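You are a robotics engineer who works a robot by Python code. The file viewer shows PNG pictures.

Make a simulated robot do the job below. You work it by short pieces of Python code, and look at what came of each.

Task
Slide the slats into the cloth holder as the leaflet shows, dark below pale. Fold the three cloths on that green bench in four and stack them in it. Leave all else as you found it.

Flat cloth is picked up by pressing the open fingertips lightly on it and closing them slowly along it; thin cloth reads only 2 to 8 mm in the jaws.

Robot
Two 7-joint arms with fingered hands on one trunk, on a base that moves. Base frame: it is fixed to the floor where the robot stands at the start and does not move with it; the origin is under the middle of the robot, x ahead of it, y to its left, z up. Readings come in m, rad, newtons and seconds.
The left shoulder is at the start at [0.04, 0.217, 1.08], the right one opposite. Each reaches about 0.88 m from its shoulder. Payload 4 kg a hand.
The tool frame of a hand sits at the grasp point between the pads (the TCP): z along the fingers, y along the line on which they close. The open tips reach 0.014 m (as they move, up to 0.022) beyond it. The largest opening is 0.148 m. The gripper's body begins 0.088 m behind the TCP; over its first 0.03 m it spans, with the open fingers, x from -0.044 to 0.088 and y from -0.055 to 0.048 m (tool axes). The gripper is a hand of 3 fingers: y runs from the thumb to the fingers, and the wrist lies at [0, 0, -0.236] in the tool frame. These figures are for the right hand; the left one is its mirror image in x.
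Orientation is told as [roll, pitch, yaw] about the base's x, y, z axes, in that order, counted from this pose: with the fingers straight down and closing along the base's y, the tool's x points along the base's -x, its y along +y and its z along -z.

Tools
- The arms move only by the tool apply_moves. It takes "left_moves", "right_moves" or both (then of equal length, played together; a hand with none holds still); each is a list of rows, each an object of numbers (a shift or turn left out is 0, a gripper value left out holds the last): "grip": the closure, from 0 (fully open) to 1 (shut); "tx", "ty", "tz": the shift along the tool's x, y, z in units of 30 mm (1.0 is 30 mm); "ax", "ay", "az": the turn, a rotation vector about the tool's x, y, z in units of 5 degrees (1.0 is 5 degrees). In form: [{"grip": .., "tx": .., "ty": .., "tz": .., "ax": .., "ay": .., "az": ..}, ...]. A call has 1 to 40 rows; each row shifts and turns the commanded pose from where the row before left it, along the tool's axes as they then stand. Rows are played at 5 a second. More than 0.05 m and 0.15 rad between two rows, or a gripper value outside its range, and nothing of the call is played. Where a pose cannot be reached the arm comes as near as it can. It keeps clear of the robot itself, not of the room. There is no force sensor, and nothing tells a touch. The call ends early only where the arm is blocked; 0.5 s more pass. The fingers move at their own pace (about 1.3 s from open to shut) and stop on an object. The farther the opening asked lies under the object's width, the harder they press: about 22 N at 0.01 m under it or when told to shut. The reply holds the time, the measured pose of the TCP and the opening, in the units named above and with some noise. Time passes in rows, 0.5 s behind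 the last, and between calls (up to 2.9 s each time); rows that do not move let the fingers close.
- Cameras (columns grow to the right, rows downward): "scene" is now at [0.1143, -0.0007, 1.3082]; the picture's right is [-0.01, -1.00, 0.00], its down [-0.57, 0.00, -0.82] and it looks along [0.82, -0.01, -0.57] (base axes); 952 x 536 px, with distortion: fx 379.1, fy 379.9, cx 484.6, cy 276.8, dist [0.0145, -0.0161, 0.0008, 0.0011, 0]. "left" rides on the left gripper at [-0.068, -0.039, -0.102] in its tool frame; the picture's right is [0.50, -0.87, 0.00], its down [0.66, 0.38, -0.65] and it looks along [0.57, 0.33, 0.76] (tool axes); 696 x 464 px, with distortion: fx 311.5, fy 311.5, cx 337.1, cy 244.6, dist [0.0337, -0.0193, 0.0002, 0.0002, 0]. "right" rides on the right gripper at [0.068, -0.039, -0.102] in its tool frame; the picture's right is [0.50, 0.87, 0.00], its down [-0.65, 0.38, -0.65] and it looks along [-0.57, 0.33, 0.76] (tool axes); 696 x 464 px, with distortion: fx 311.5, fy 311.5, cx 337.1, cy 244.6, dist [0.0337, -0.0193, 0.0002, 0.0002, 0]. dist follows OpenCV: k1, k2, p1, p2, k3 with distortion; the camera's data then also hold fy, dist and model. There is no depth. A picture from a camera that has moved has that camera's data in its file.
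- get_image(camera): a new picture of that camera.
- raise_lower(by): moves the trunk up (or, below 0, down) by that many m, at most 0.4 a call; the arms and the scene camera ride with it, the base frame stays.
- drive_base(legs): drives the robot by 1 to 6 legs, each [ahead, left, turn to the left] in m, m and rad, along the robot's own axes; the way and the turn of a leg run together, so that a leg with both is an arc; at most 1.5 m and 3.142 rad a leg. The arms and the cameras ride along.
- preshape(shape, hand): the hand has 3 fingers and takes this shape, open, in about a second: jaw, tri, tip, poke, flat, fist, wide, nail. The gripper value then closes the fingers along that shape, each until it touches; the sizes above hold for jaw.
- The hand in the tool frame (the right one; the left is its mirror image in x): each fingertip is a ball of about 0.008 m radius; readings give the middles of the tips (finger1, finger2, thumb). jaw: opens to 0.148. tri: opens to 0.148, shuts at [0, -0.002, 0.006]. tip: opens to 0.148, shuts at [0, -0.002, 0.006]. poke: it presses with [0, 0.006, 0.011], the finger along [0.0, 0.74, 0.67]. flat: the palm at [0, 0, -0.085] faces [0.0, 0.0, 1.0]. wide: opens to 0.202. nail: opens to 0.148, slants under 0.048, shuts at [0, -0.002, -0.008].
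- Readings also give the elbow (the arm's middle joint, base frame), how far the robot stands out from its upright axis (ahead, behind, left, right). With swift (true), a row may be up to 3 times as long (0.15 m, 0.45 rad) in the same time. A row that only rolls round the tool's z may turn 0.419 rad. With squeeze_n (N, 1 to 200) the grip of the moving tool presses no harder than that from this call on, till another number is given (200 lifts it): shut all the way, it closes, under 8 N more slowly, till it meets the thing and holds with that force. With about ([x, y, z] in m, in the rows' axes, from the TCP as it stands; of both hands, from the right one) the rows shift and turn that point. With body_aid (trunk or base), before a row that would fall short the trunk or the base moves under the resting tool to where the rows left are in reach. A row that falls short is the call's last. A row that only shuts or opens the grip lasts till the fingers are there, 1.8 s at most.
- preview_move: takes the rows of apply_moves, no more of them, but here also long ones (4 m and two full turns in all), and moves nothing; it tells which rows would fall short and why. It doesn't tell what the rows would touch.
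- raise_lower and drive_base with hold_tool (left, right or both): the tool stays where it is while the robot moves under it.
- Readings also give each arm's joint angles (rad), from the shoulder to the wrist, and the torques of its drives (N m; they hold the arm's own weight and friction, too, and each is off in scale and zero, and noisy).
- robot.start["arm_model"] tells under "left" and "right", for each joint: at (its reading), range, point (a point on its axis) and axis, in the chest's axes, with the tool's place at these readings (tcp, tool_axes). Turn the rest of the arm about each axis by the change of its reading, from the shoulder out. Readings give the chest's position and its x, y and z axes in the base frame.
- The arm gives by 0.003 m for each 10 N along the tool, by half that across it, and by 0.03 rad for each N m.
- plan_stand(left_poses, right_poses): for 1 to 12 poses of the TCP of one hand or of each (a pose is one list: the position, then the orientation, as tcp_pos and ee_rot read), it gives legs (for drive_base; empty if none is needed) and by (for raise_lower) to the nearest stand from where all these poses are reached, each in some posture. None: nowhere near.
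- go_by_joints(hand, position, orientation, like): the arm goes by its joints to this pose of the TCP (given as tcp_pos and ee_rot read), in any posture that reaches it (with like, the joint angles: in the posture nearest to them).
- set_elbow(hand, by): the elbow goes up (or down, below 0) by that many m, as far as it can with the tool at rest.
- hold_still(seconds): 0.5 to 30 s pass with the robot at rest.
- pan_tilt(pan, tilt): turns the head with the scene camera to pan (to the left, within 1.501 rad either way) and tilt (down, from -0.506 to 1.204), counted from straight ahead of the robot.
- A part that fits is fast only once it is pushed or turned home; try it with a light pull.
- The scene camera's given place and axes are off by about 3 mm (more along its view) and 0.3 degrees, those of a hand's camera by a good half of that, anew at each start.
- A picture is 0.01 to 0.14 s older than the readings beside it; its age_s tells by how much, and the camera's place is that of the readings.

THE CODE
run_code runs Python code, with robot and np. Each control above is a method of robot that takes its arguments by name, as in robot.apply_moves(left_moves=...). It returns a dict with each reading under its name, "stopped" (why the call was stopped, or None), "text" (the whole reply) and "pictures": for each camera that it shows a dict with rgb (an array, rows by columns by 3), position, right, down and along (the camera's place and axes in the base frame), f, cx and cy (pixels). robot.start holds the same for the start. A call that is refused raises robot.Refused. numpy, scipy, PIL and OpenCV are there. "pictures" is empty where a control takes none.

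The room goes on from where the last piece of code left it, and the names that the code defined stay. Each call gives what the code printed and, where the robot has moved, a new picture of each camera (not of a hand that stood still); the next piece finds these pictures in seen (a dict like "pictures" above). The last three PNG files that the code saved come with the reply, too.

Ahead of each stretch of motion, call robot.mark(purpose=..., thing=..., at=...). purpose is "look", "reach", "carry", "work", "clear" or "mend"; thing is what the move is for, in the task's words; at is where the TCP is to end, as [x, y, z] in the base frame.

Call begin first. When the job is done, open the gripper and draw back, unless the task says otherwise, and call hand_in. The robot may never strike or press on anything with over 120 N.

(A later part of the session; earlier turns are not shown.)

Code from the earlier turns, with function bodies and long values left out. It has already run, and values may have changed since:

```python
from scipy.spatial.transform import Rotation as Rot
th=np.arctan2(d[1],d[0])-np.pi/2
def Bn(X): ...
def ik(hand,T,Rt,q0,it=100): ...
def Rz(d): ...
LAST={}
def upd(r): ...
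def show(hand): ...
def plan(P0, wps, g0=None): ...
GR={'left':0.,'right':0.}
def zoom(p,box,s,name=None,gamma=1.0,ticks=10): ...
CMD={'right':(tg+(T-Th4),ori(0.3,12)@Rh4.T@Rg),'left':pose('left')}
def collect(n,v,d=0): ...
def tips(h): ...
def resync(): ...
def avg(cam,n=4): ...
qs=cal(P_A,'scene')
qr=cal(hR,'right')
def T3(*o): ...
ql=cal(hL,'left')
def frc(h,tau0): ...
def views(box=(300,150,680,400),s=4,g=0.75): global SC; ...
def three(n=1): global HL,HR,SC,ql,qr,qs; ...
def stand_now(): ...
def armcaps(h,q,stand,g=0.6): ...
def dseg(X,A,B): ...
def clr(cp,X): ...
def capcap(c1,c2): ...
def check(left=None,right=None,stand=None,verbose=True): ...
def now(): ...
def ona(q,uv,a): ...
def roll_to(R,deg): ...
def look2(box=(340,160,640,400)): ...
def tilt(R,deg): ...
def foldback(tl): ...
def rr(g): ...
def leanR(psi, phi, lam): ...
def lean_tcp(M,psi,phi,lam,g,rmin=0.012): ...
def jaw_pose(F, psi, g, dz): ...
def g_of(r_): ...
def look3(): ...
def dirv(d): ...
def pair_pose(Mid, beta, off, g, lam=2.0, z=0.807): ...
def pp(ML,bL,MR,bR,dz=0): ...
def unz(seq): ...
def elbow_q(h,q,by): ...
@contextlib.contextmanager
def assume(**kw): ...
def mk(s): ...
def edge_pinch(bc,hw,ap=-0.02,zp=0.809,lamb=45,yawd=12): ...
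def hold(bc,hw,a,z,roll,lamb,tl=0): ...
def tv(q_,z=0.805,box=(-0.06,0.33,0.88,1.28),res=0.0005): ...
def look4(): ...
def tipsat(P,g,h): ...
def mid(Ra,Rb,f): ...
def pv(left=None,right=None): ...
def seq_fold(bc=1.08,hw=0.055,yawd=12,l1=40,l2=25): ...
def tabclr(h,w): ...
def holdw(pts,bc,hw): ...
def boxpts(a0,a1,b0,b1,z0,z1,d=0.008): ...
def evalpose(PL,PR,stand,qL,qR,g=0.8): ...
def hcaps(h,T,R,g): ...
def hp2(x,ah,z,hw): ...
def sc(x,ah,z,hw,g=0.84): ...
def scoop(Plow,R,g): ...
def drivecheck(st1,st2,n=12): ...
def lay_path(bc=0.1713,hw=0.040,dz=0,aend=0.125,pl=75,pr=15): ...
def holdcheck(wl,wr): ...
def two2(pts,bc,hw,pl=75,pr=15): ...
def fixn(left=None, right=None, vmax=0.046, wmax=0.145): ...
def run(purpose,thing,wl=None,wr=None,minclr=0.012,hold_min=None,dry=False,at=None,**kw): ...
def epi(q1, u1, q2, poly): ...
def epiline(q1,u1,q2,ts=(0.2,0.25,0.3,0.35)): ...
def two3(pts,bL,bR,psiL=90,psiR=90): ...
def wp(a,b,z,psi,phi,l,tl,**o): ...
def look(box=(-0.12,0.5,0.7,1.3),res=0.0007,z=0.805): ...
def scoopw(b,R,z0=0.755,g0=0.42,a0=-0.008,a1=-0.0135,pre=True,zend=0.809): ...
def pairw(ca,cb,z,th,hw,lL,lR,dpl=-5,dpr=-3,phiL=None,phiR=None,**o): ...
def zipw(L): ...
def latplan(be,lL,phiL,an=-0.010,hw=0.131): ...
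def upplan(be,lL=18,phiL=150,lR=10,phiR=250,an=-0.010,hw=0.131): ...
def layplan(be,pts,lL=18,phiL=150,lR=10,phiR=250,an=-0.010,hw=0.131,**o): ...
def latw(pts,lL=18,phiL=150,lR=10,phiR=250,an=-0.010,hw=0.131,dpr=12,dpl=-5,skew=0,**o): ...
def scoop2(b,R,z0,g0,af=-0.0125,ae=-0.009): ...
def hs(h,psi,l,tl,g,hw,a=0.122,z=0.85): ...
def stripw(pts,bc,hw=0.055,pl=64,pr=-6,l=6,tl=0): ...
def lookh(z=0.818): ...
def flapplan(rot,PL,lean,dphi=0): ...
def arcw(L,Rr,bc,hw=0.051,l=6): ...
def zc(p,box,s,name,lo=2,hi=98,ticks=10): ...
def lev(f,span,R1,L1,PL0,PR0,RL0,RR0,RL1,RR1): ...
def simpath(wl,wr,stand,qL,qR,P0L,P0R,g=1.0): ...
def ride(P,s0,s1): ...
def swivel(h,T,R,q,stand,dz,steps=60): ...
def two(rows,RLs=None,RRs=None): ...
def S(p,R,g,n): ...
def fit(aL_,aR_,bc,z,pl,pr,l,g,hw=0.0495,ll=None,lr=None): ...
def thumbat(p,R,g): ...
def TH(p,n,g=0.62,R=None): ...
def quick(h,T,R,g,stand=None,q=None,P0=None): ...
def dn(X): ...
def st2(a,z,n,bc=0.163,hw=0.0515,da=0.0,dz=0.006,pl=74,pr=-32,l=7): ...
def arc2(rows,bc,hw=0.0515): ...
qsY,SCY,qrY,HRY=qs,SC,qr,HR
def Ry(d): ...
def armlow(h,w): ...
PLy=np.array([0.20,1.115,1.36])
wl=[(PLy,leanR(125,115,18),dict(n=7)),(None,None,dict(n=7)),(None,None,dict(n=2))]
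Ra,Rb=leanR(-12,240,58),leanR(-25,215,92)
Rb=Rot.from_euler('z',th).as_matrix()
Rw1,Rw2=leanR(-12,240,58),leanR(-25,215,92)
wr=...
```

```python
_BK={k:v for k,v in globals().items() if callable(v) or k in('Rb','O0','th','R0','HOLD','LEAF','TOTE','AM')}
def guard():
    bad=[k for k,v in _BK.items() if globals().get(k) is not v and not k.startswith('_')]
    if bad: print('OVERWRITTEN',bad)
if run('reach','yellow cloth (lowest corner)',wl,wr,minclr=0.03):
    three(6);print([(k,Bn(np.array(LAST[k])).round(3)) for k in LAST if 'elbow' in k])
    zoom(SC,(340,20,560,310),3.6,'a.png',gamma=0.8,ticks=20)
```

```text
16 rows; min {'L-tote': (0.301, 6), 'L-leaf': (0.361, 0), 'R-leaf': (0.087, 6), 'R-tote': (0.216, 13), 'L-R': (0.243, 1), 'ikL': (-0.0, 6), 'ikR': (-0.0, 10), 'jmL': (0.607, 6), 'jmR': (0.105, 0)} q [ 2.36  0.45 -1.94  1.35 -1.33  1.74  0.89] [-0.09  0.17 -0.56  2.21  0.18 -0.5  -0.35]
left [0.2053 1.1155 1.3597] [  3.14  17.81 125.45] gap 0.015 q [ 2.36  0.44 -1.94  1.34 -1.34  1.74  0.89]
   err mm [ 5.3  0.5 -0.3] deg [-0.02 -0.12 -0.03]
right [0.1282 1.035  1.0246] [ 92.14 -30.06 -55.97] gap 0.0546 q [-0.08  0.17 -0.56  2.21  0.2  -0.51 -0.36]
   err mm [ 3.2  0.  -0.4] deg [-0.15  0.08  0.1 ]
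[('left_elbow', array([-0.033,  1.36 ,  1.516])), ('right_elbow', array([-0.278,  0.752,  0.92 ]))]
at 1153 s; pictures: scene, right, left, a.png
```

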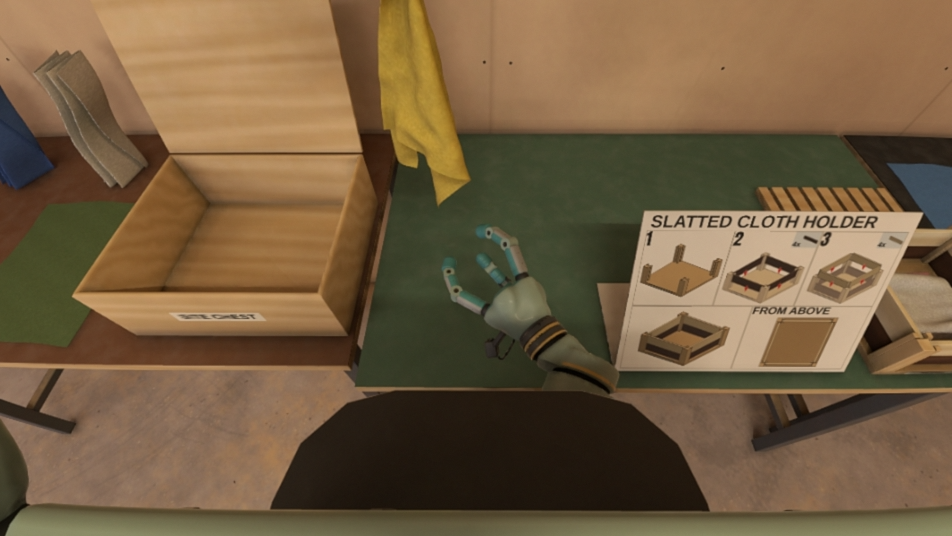

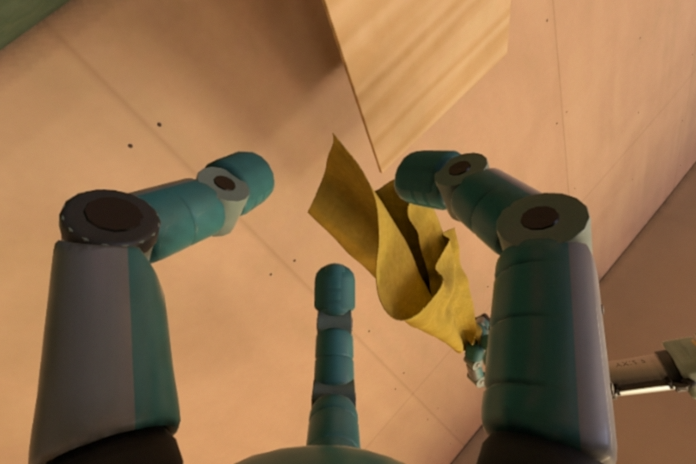

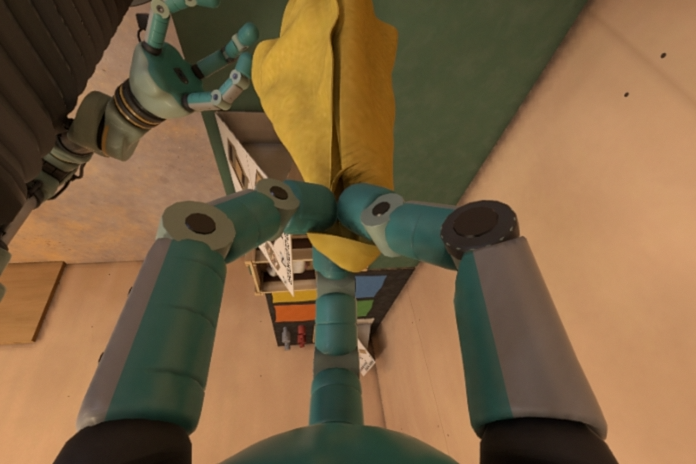

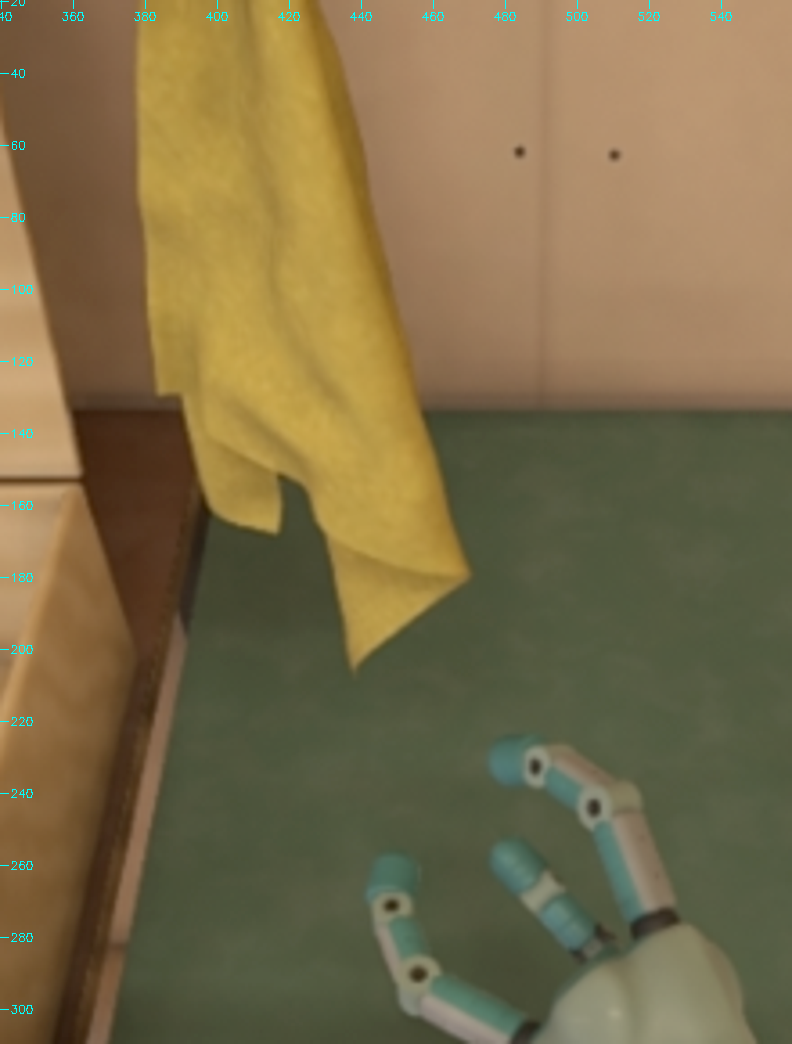

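```python
upd(robot.hold_still(seconds=1.0));three(6)
zc(SC,(400,130,490,220),11,'a.png',lo=35,hi=100)
zoom(HR,(280,110,480,340),4.6,'b.png',gamma=0.6,ticks=10)
```

```text
at 1154 s; pictures: scene, a.png, b.png
```

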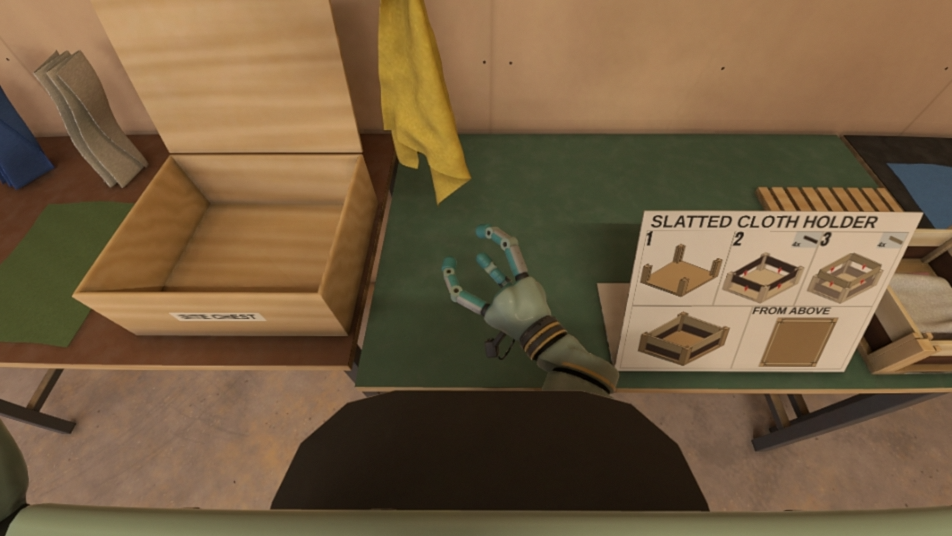

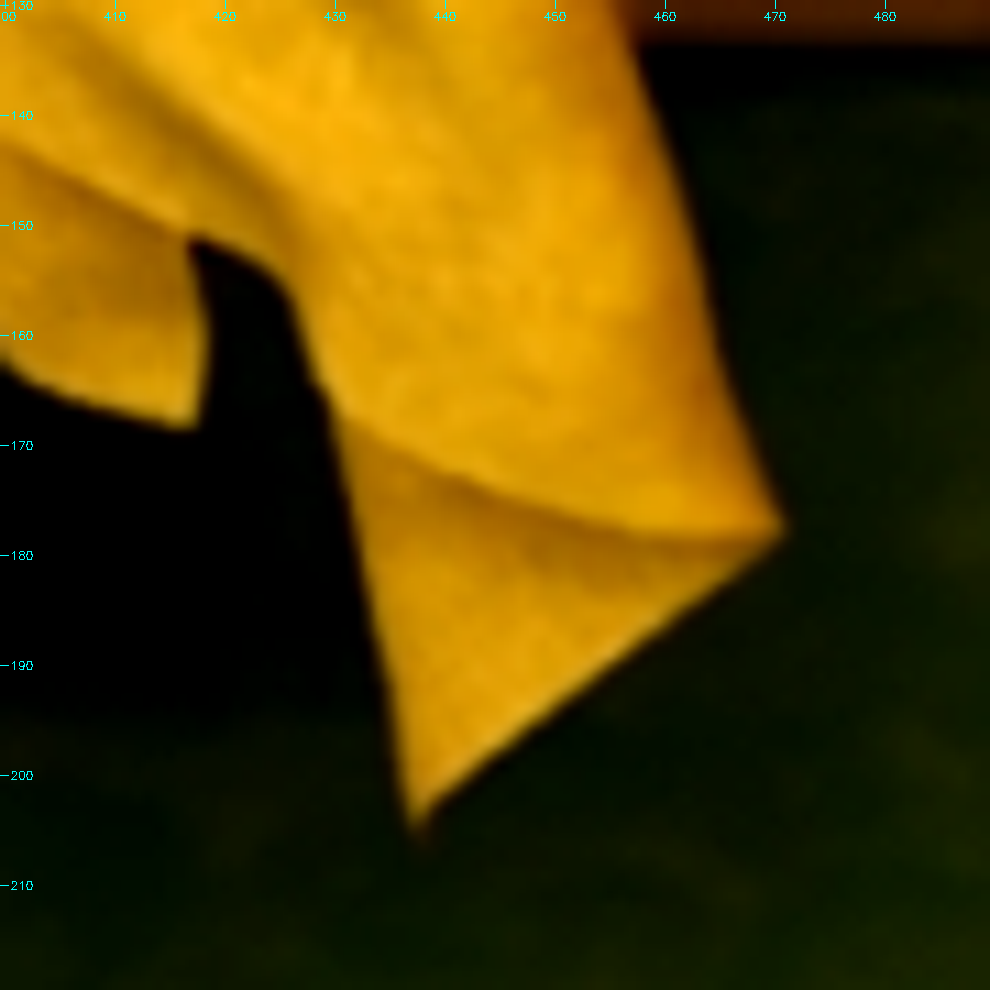

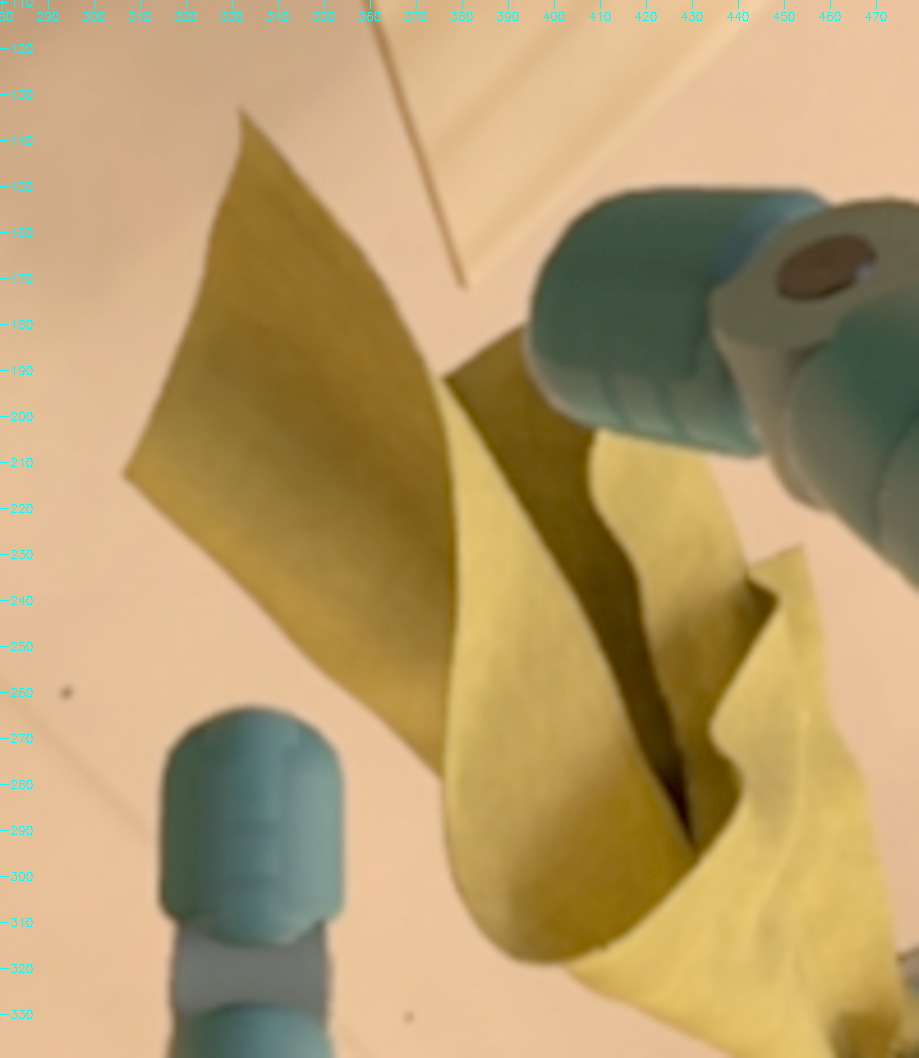

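```python
tA,e=T3((qs,(437.5,205.5)),(qr,(332,133)));print(tA,e)
h1=[(332,133),(345,148),(358,163),(368,178),(374,190),(377,208),(378,230),(376,290)];h2=[(332,133),(331,145),(324,165),(321,180),(306,212)]
H1=[];H2=[]
for u in [(443,199.5),(449,194.5),(456,189.3),(463,184),(470,179)]: X,e=epi(qs,u,qr,h1);H1.append(X);print('h1',X,e,np.linalg.norm(X-tA).round(3))
for u in [(436,198),(434.7,191),(432.7,181),(430.5,170)]: X,e=epi(qs,u,qr,h2);H2.append(X);print('h2',X,e,np.linalg.norm(X-tA).round(3))
un=lambda v:v/np.linalg.norm(v)
e1,e2=un(H1[1]-tA),un(H2[2]-tA);nrm=un(np.cross(e1,e2));print(e1,e2,np.degrees(np.arccos(e1@e2)),nrm,np.degrees(np.arctan2(nrm[1],nrm[0])))
```

```text
[0.2223 1.0967 1.0306] [array([ 0.2, -0.1]), array([ 0.5, -0.4])]
h1 [0.1875 1.0812 1.0783] 0.1 0.061
h1 [0.1843 1.0711 1.0915] 0.4 0.076
h1 [0.1813 1.06   1.1044] 0.2 0.092
h1 [0.1791 1.0494 1.1163] 0.3 0.107
h1 [-0.1076  1.0219  1.3811] 1.0 0.487
h2 [0.2334 1.0999 1.0362] 0.1 0.013
h2 [0.2431 1.1021 1.0424] 0.2 0.025
h2 [0.2576 1.1057 1.0506] 0.1 0.042
h2 [0.274  1.1097 1.0594] 0.2 0.061
[-0.4986 -0.3359  0.7991] [0.8494 0.2166 0.4813] 96.41373038811001 [-0.3368  0.9245  0.1785] 110.01791278526598
at 1154 s; pictures: none, as the robot has not moved
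```

```python
RP=leanR(-37,203,115);zt=RP[:,2];Pball=tA+0.0175*(un(H1[0]-tA)+e2);PY=Pball-0.006*zt+np.array([-0.002,0,0.0]);print(Pball,PY,zt)
wr=[(PY-0.055*zt-0.005*nrm,RP,dict(n=5,g=0.64)),(PY-0.005*nrm,RP,dict(n=4,g=0.64)),(None,None,dict(n=2))]
print(armlow('right',wr))
if run('reach','yellow cloth (lowest corner)',None,wr,minclr=0.03):
    three(4);print(tips('right'),[(k,Bn(np.array(LAST[k])).round(3)) for k in LAST if 'elbow' in k])
    zoom(SC,(390,130,510,250),8,'a.png',gamma=0.8);zoom(HR,(180,40,520,340),3.2,'b.png',gamma=0.7,ticks=20)
```

```text
[0.2272 1.096  1.0527] [0.2202 1.0939 1.0502] [0.8343 0.3541 0.4226]
[0.115 0.107 0.1   0.082 0.062 0.067 0.072 0.078 0.084 0.084 0.084]
11 rows; min {'L-tote': (0.303, 0), 'L-leaf': (0.427, 0), 'R-leaf': (0.155, 1), 'R-tote': (0.159, 8), 'L-R': (0.259, 8), 'ikL': (0.0, 0), 'ikR': (-0.0, 4), 'jmL': (0.606, 0), 'jmR': (0.184, 8)} q [ 2.36  0.44 -1.94  1.34 -1.34  1.74  0.89] [ 0.06 -0.22 -0.42  1.59 -0.18  0.31 -0.68]
right [0.2255 1.0913 1.0496] [118.32 -27.14 -80.81] gap 0.0531 q [ 0.31  0.09 -0.91  1.6  -1.69 -0.68  1.65]
   err mm [3.7 2.  0.3] deg [-0.19 -0.05 -0.09]
[[0.2168 1.1266 1.052 ]
 [0.2266 1.0714 1.0799]
 [0.249  1.0821 1.0247]] [('left_elbow', array([-0.033,  1.365,  1.517])), ('right_elbow', array([-0.147,  0.788,  0.941]))]
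at 1160 s; pictures: scene, right, a.png, b.png
```

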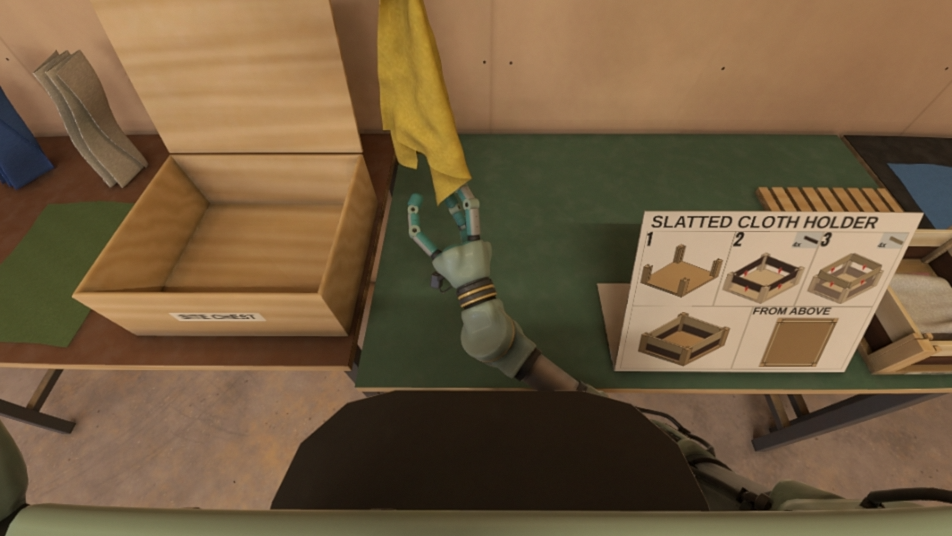

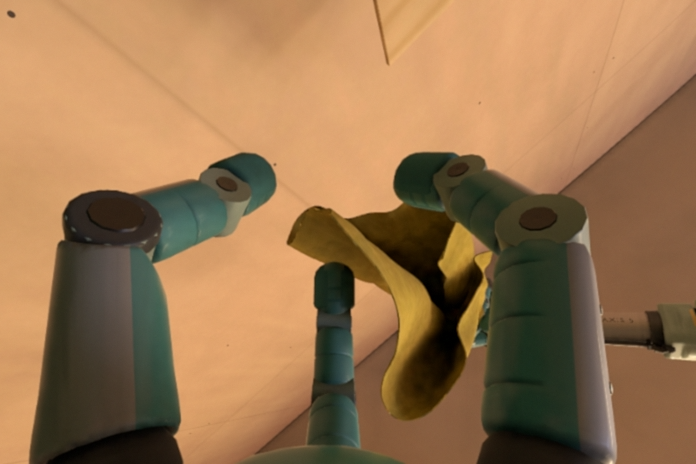

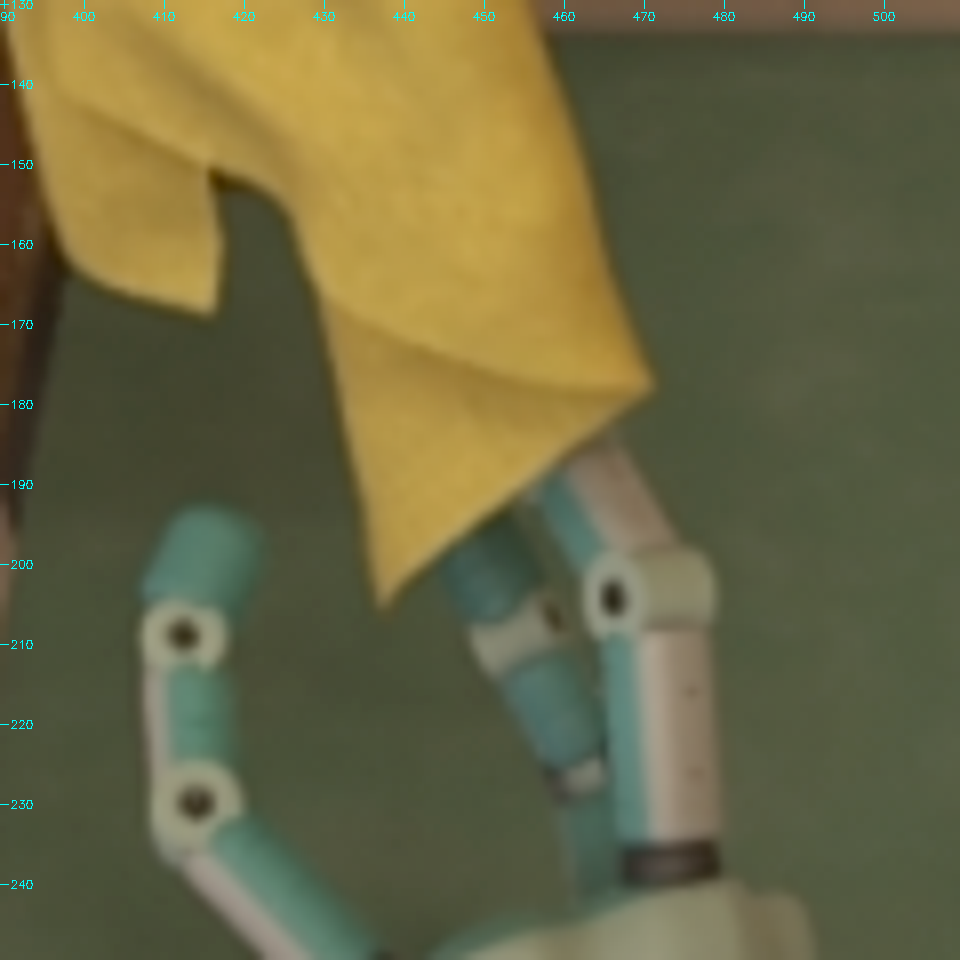

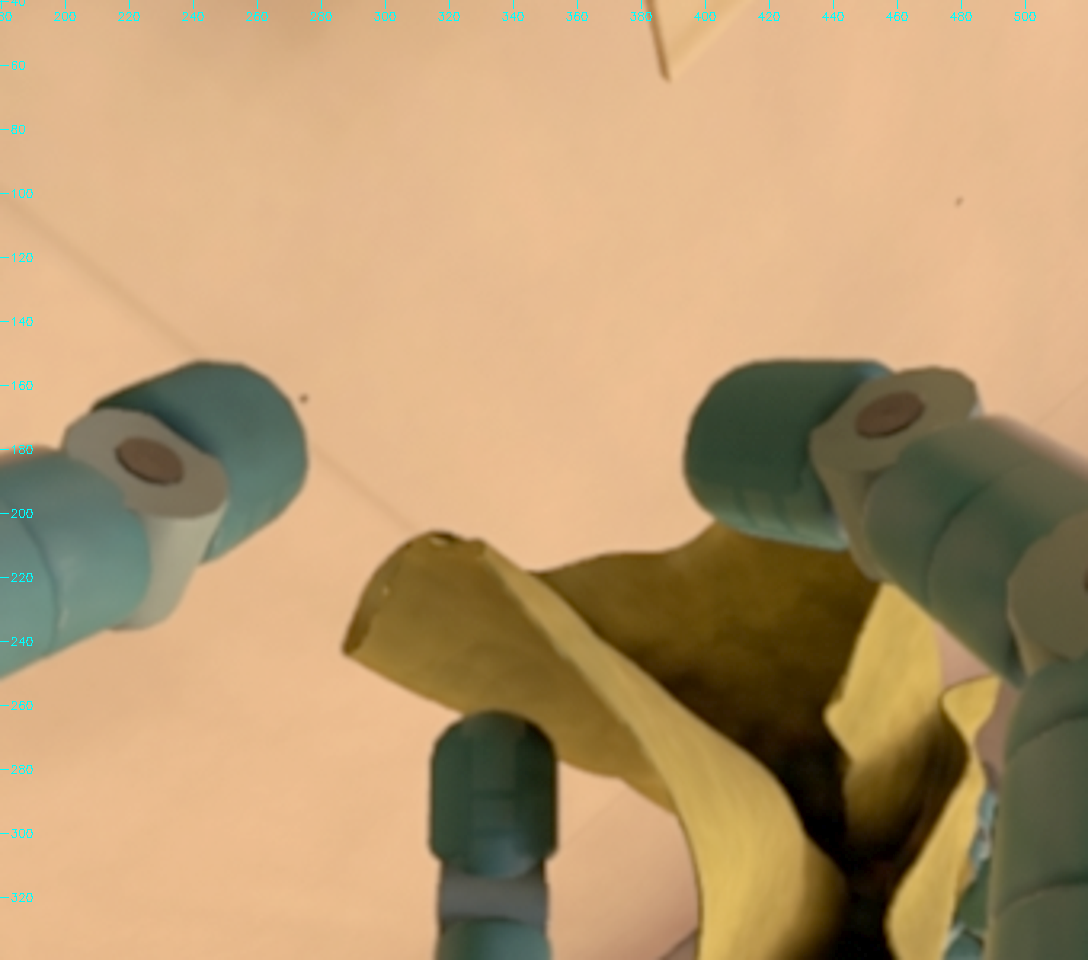

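```python
Pn=CMD['right'][0]+np.array([-0.0015,0.002,0.003])
wr=[(Pn,None,dict(n=4,g=1.0)),(None,None,dict(n=3))]
if run('reach','yellow cloth (lowest corner)',None,wr,minclr=0.03):
    three(4);print(tips('right'))
    zoom(SC,(390,130,510,250),8,'a.png',gamma=0.8);zoom(HR,(180,40,520,340),3.2,'b.png',gamma=0.7,ticks=20)
```

```text
7 rows; min {'L-tote': (0.303, 0), 'L-leaf': (0.429, 0), 'R-leaf': (0.112, 0), 'R-tote': (0.157, 3), 'L-R': (0.263, 0), 'ikL': (0.0, 0), 'ikR': (-0.0, 0), 'jmL': (0.604, 0), 'jmR': (0.491, 3)} q [ 2.36  0.45 -1.94  1.35 -1.34  1.74  0.89] [ 0.3   0.09 -0.91  1.61 -1.68 -0.68  1.64]
right [0.2237 1.0927 1.0523] [118.47 -27.01 -81.1 ] gap 0.0099 q [ 0.3   0.08 -0.91  1.61 -1.68 -0.67  1.62]
   err mm [ 3.3  1.4 -0. ] deg [-0.04 -0.16 -0.31]
[[0.2234 1.099  1.0527]
 [0.2267 1.087  1.0581]
 [0.2298 1.0917 1.0487]]
at 1165 s; pictures: scene, right, a.png, b.png
```

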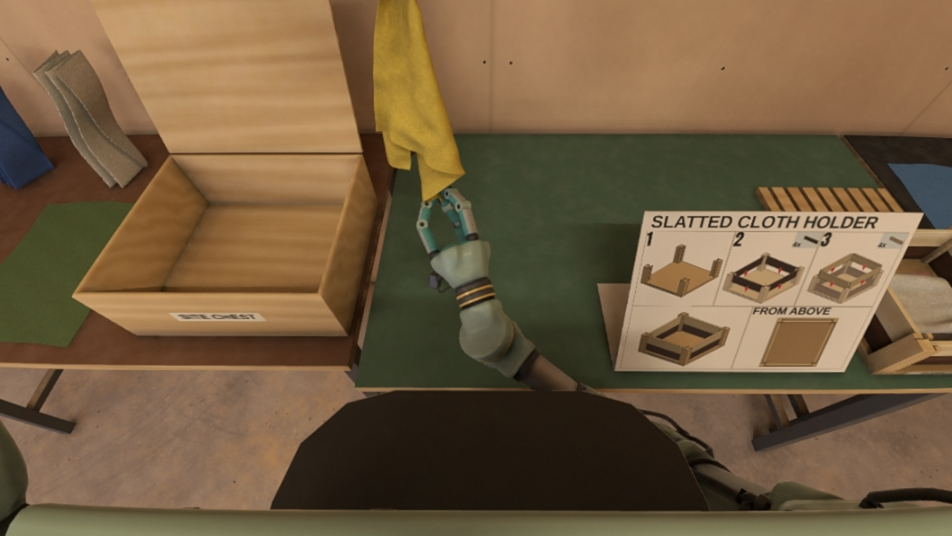

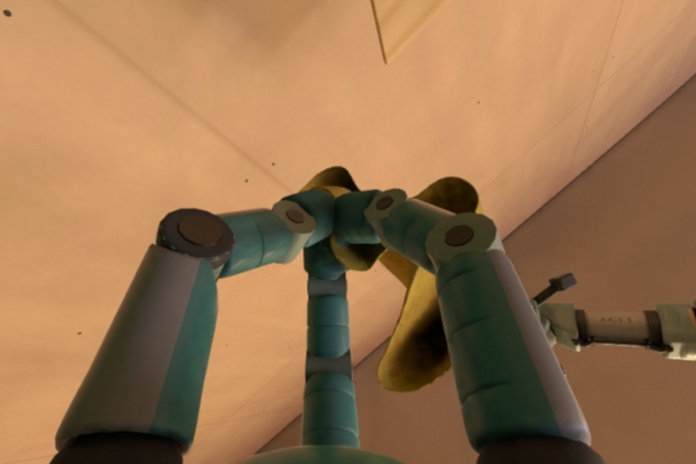

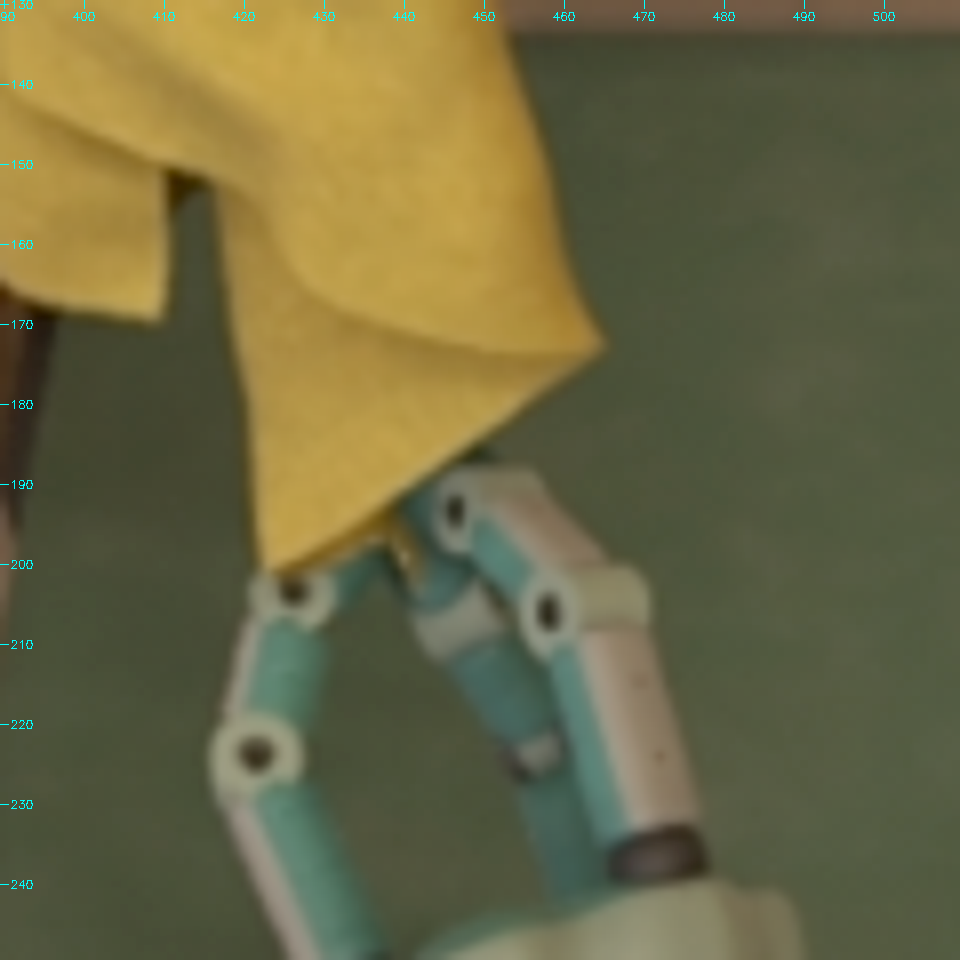

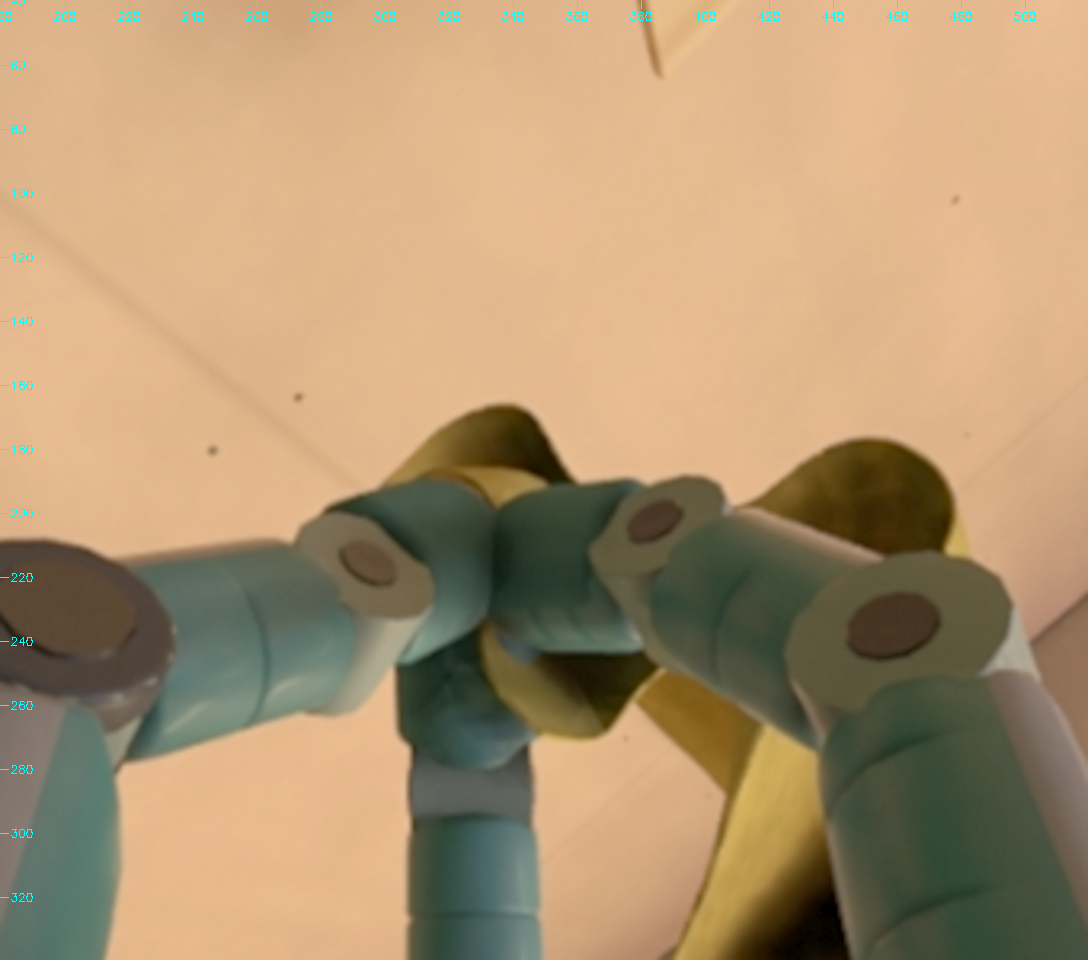

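```python
guard()
wr=[(np.array([0.225,1.07,1.11]),leanR(-28,212,90),dict(n=5)),(np.array([0.22,1.045,1.19]),leanR(-15,228,60),dict(n=6)),(np.array([0.21,1.03,1.27]),leanR(0,245,32),dict(n=6))]
wl=[(np.array([0.205,1.185,1.35]),leanR(122,115,22),dict(n=5)),(np.array([0.205,1.215,1.24]),leanR(118,115,32),dict(n=6)),(np.array([0.20,1.16,1.09]),leanR(115,118,48),dict(n=6))]
print(armlow('right',wr));run('work','yellow cloth',wl,wr,minclr=0.03,dry=True)
```

```text
[0.097 0.104 0.113 0.125 0.131 0.145 0.166 0.193 0.225 0.258 0.291 0.322 0.353 0.381 0.404 0.419 0.434]
17 rows; min {'L-tote': (0.136, 16), 'L-leaf': (0.357, 16), 'R-leaf': (0.085, 7), 'R-tote': (0.169, 0), 'L-R': (0.101, 13), 'ikL': (-0.0, 16), 'ikR': (-0.0, 3), 'jmL': (0.527, 16), 'jmR': (0.3, 7)} q [ 1.74  0.99 -1.92  1.99 -1.55  0.6   1.14] [ 1.66  0.38 -1.09  1.64  2.2  -1.85  0.32]
dry ok
at 1165 s; pictures: scene
```

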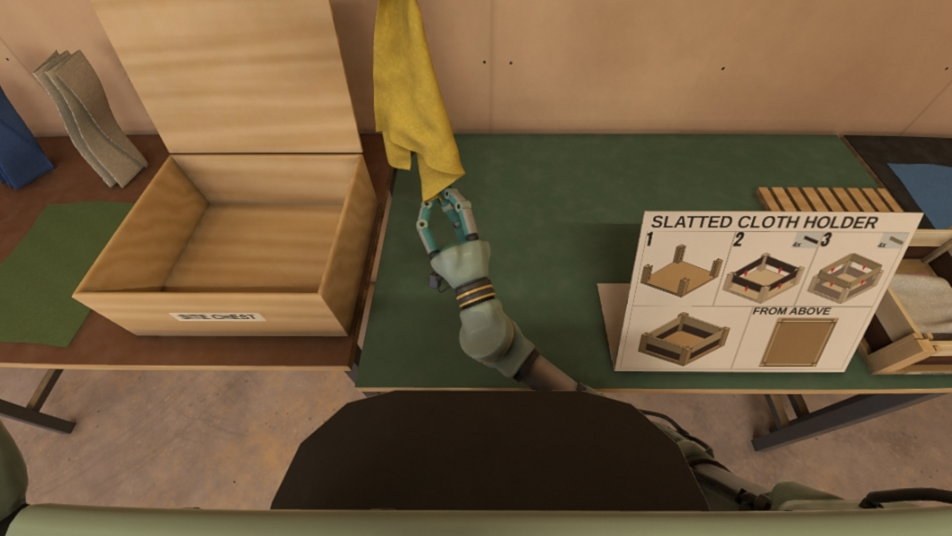

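```python
wl=[(np.array([0.205,1.20,1.365]),leanR(122,115,22),dict(n=5)),(np.array([0.205,1.28,1.27]),leanR(118,115,32),dict(n=6)),(np.array([0.20,1.20,1.09]),leanR(115,118,48),dict(n=6))]
if run('work','yellow cloth (change hands)',wl,wr,minclr=0.03):
    three(4);print([(k,Bn(np.array(LAST[k])).round(3)) for k in LAST if 'elbow' in k])
```

```text
17 rows; min {'L-tote': (0.124, 16), 'L-leaf': (0.396, 16), 'R-leaf': (0.085, 7), 'R-tote': (0.169, 0), 'L-R': (0.147, 14), 'ikL': (-0.0, 11), 'ikR': (-0.0, 3), 'jmL': (0.569, 16), 'jmR': (0.3, 7)} q [ 1.74  1.07 -1.93  1.94 -1.4   0.64  0.91] [ 1.66  0.38 -1.09  1.64  2.2  -1.85  0.32]
left [0.2018 1.2012 1.0902] [ -2.9   47.81 113.86] gap 0.0143 q [ 1.77  1.08 -1.94  1.96 -1.4   0.65  0.91]
   err mm [1.8 1.2 0.2] deg [-0.02  0.3   0.02]
right [0.2142 1.0338 1.27  ] [ 29.44 -12.86  -3.73] gap 0.0092 q [ 1.69  0.37 -1.11  1.64  2.2  -1.84  0.33]
   err mm [4.2 3.8 0. ] deg [-0.08  0.08 -0.33]
[('left_elbow', array([-0.087,  1.537,  1.31 ])), ('right_elbow', array([0.071, 0.69 , 1.338]))]
at 1171 s; pictures: scene, right, left
```

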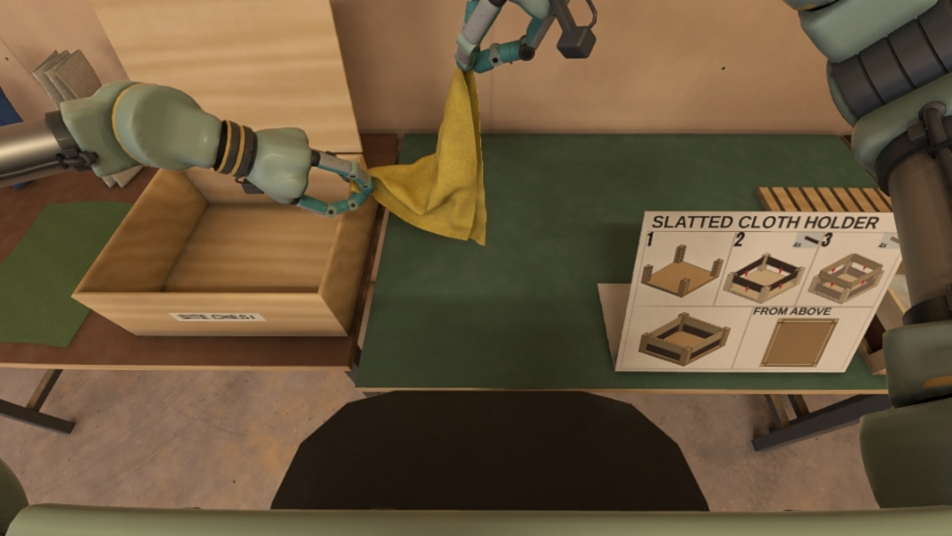

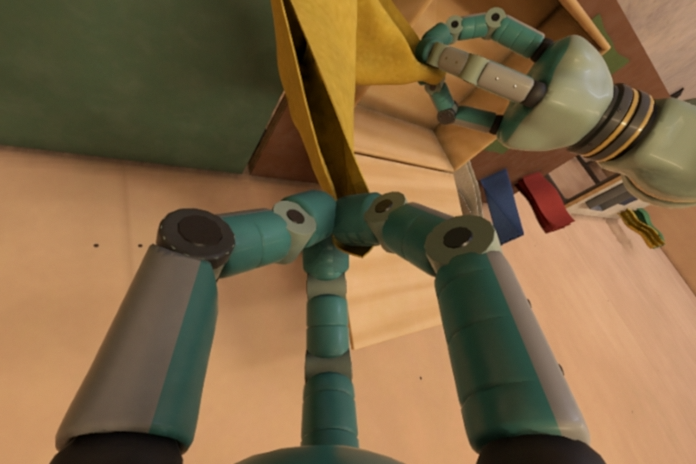

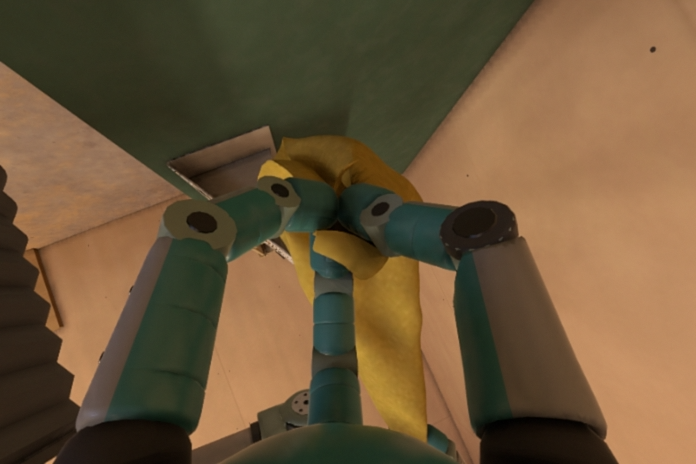

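```python
Rl_=CMD['left'][1];Pl_=CMD['left'][0]
wl=[(Pl_+[0,-0.03,-0.02],None,dict(n=2)),(None,None,dict(n=3,g=0.5)),(Pl_+[-0.03,0.03,0.02],leanR(115,120,58),dict(n=4)),(None,None,dict(n=10))]
if run('clear','yellow cloth (first grip)',wl,None,minclr=0.03):
    three(6);zoom(SC,(380,40,580,330),3.6,'a.png',gamma=0.8,ticks=20)
```

```text
19 rows; min {'L-tote': (0.113, 5), 'L-leaf': (0.339, 4), 'R-leaf': (0.225, 0), 'R-tote': (0.352, 0), 'L-R': (0.153, 4), 'ikL': (-0.0, 6), 'ikR': (0.0, 0), 'jmL': (0.463, 8), 'jmR': (0.663, 0)} q [ 1.65  1.27 -1.85  2.05 -1.22  0.53  0.7 ] [ 1.69  0.37 -1.11  1.64  2.2  -1.84  0.33]
left [0.1736 1.2322 1.1089] [ -7.67  57.53 110.68] gap 0.0734 q [ 1.64  1.28 -1.81  2.05 -1.22  0.55  0.68]
   err mm [ 3.6  2.2 -1.1] deg [ 0.07  0.18 -0.17]
at 1178 s; pictures: scene, left, a.png
```

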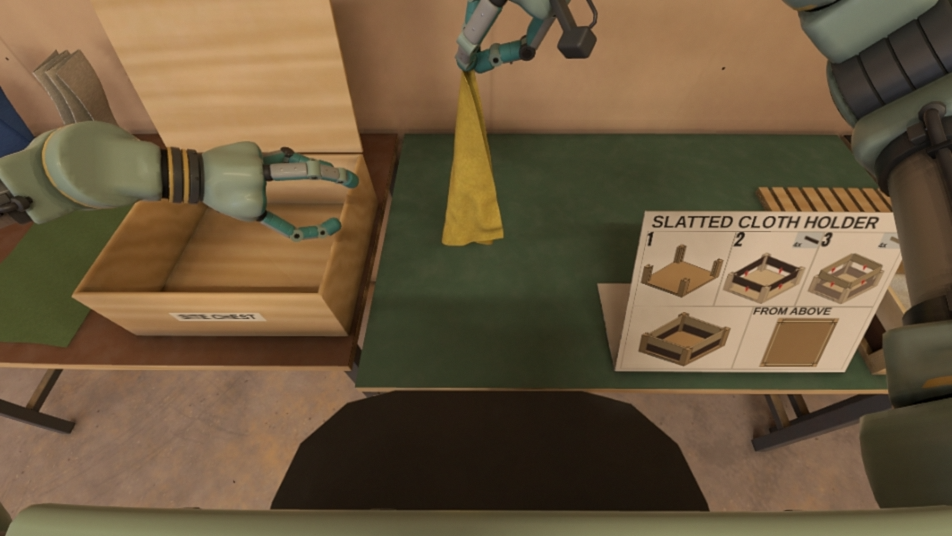

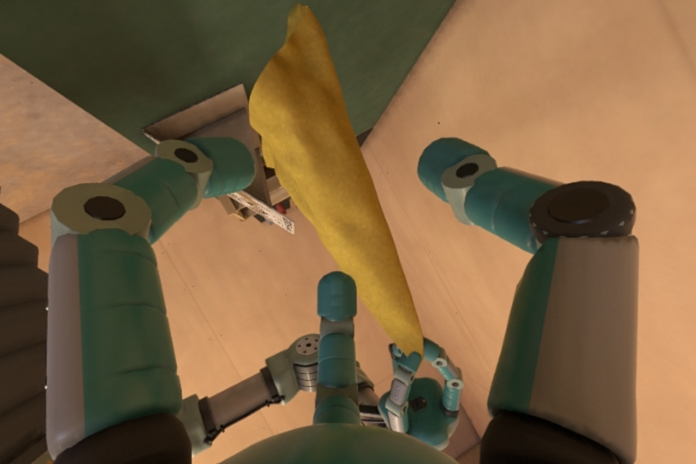

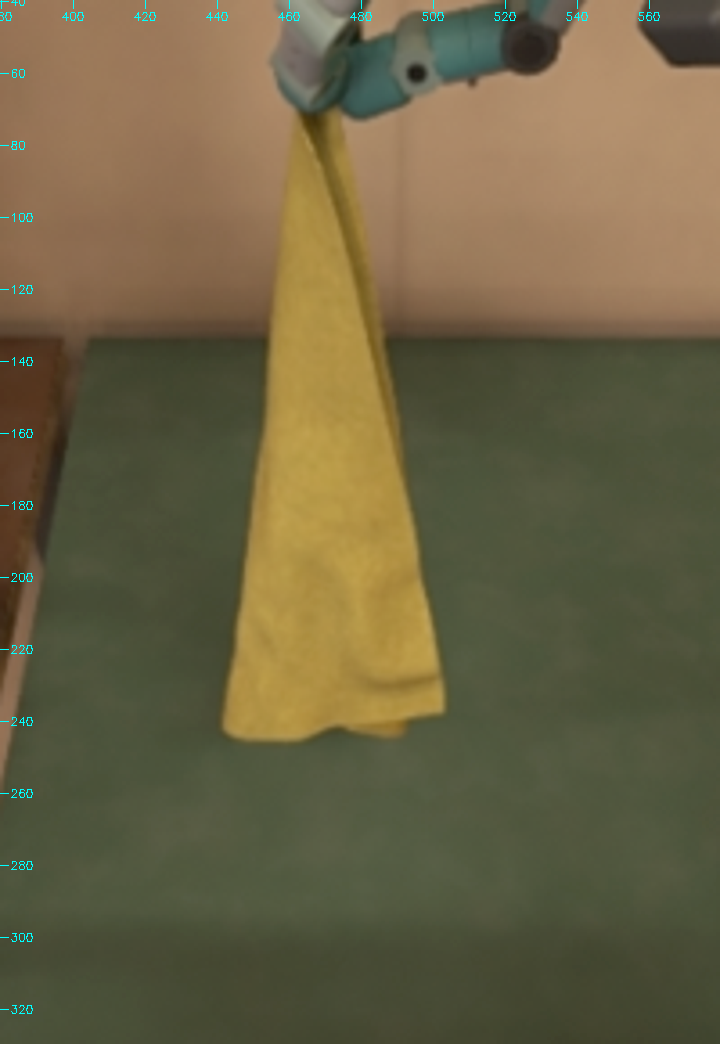

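```python
three(8)
zoom(HR,(200,0,460,300),3.4,'b.png',gamma=0.7,ticks=20)
zc(SC,(430,180,520,260),11,'a.png',lo=35,hi=100)
zoom(HL,(220,0,440,260),4,'c.png',gamma=0.7,ticks=20)
for u in [(503,238),(492,244),(442,242)]: epiline(qs,u,ql,(0.55,0.6,0.65,0.7))
```

```text
(503, 238) 0.55 [0.133 0.994 1.057] [254.5 219.9]
   (503, 238) 0.6 [0.165 0.992 1.019] [262.9 177.7]
   (503, 238) 0.65 [0.197 0.989 0.98 ] [271.1 136.3]
   (503, 238) 0.7 [0.229 0.987 0.942] [279.   95.6]
   (492, 244) 0.55 [0.127 1.009 1.051] [244.7 216.6]
   (492, 244) 0.6 [0.158 1.009 1.012] [252.8 171.8]
   (492, 244) 0.65 [0.189 1.008 0.973] [260.6 127.5]
   (492, 244) 0.7 [0.22  1.007 0.934] [268.3  83.7]
   (442, 242) 0.55 [0.126 1.081 1.056] [234.2 212.2]
   (442, 242) 0.6 [0.157 1.087 1.017] [243.5 153.8]
   (442, 242) 0.65 [0.188 1.093 0.979] [252.9  93.3]
   (442, 242) 0.7 [0.22  1.099 0.94 ] [262.6  30.7]
at 1178 s; pictures: b.png, a.png, c.png
```

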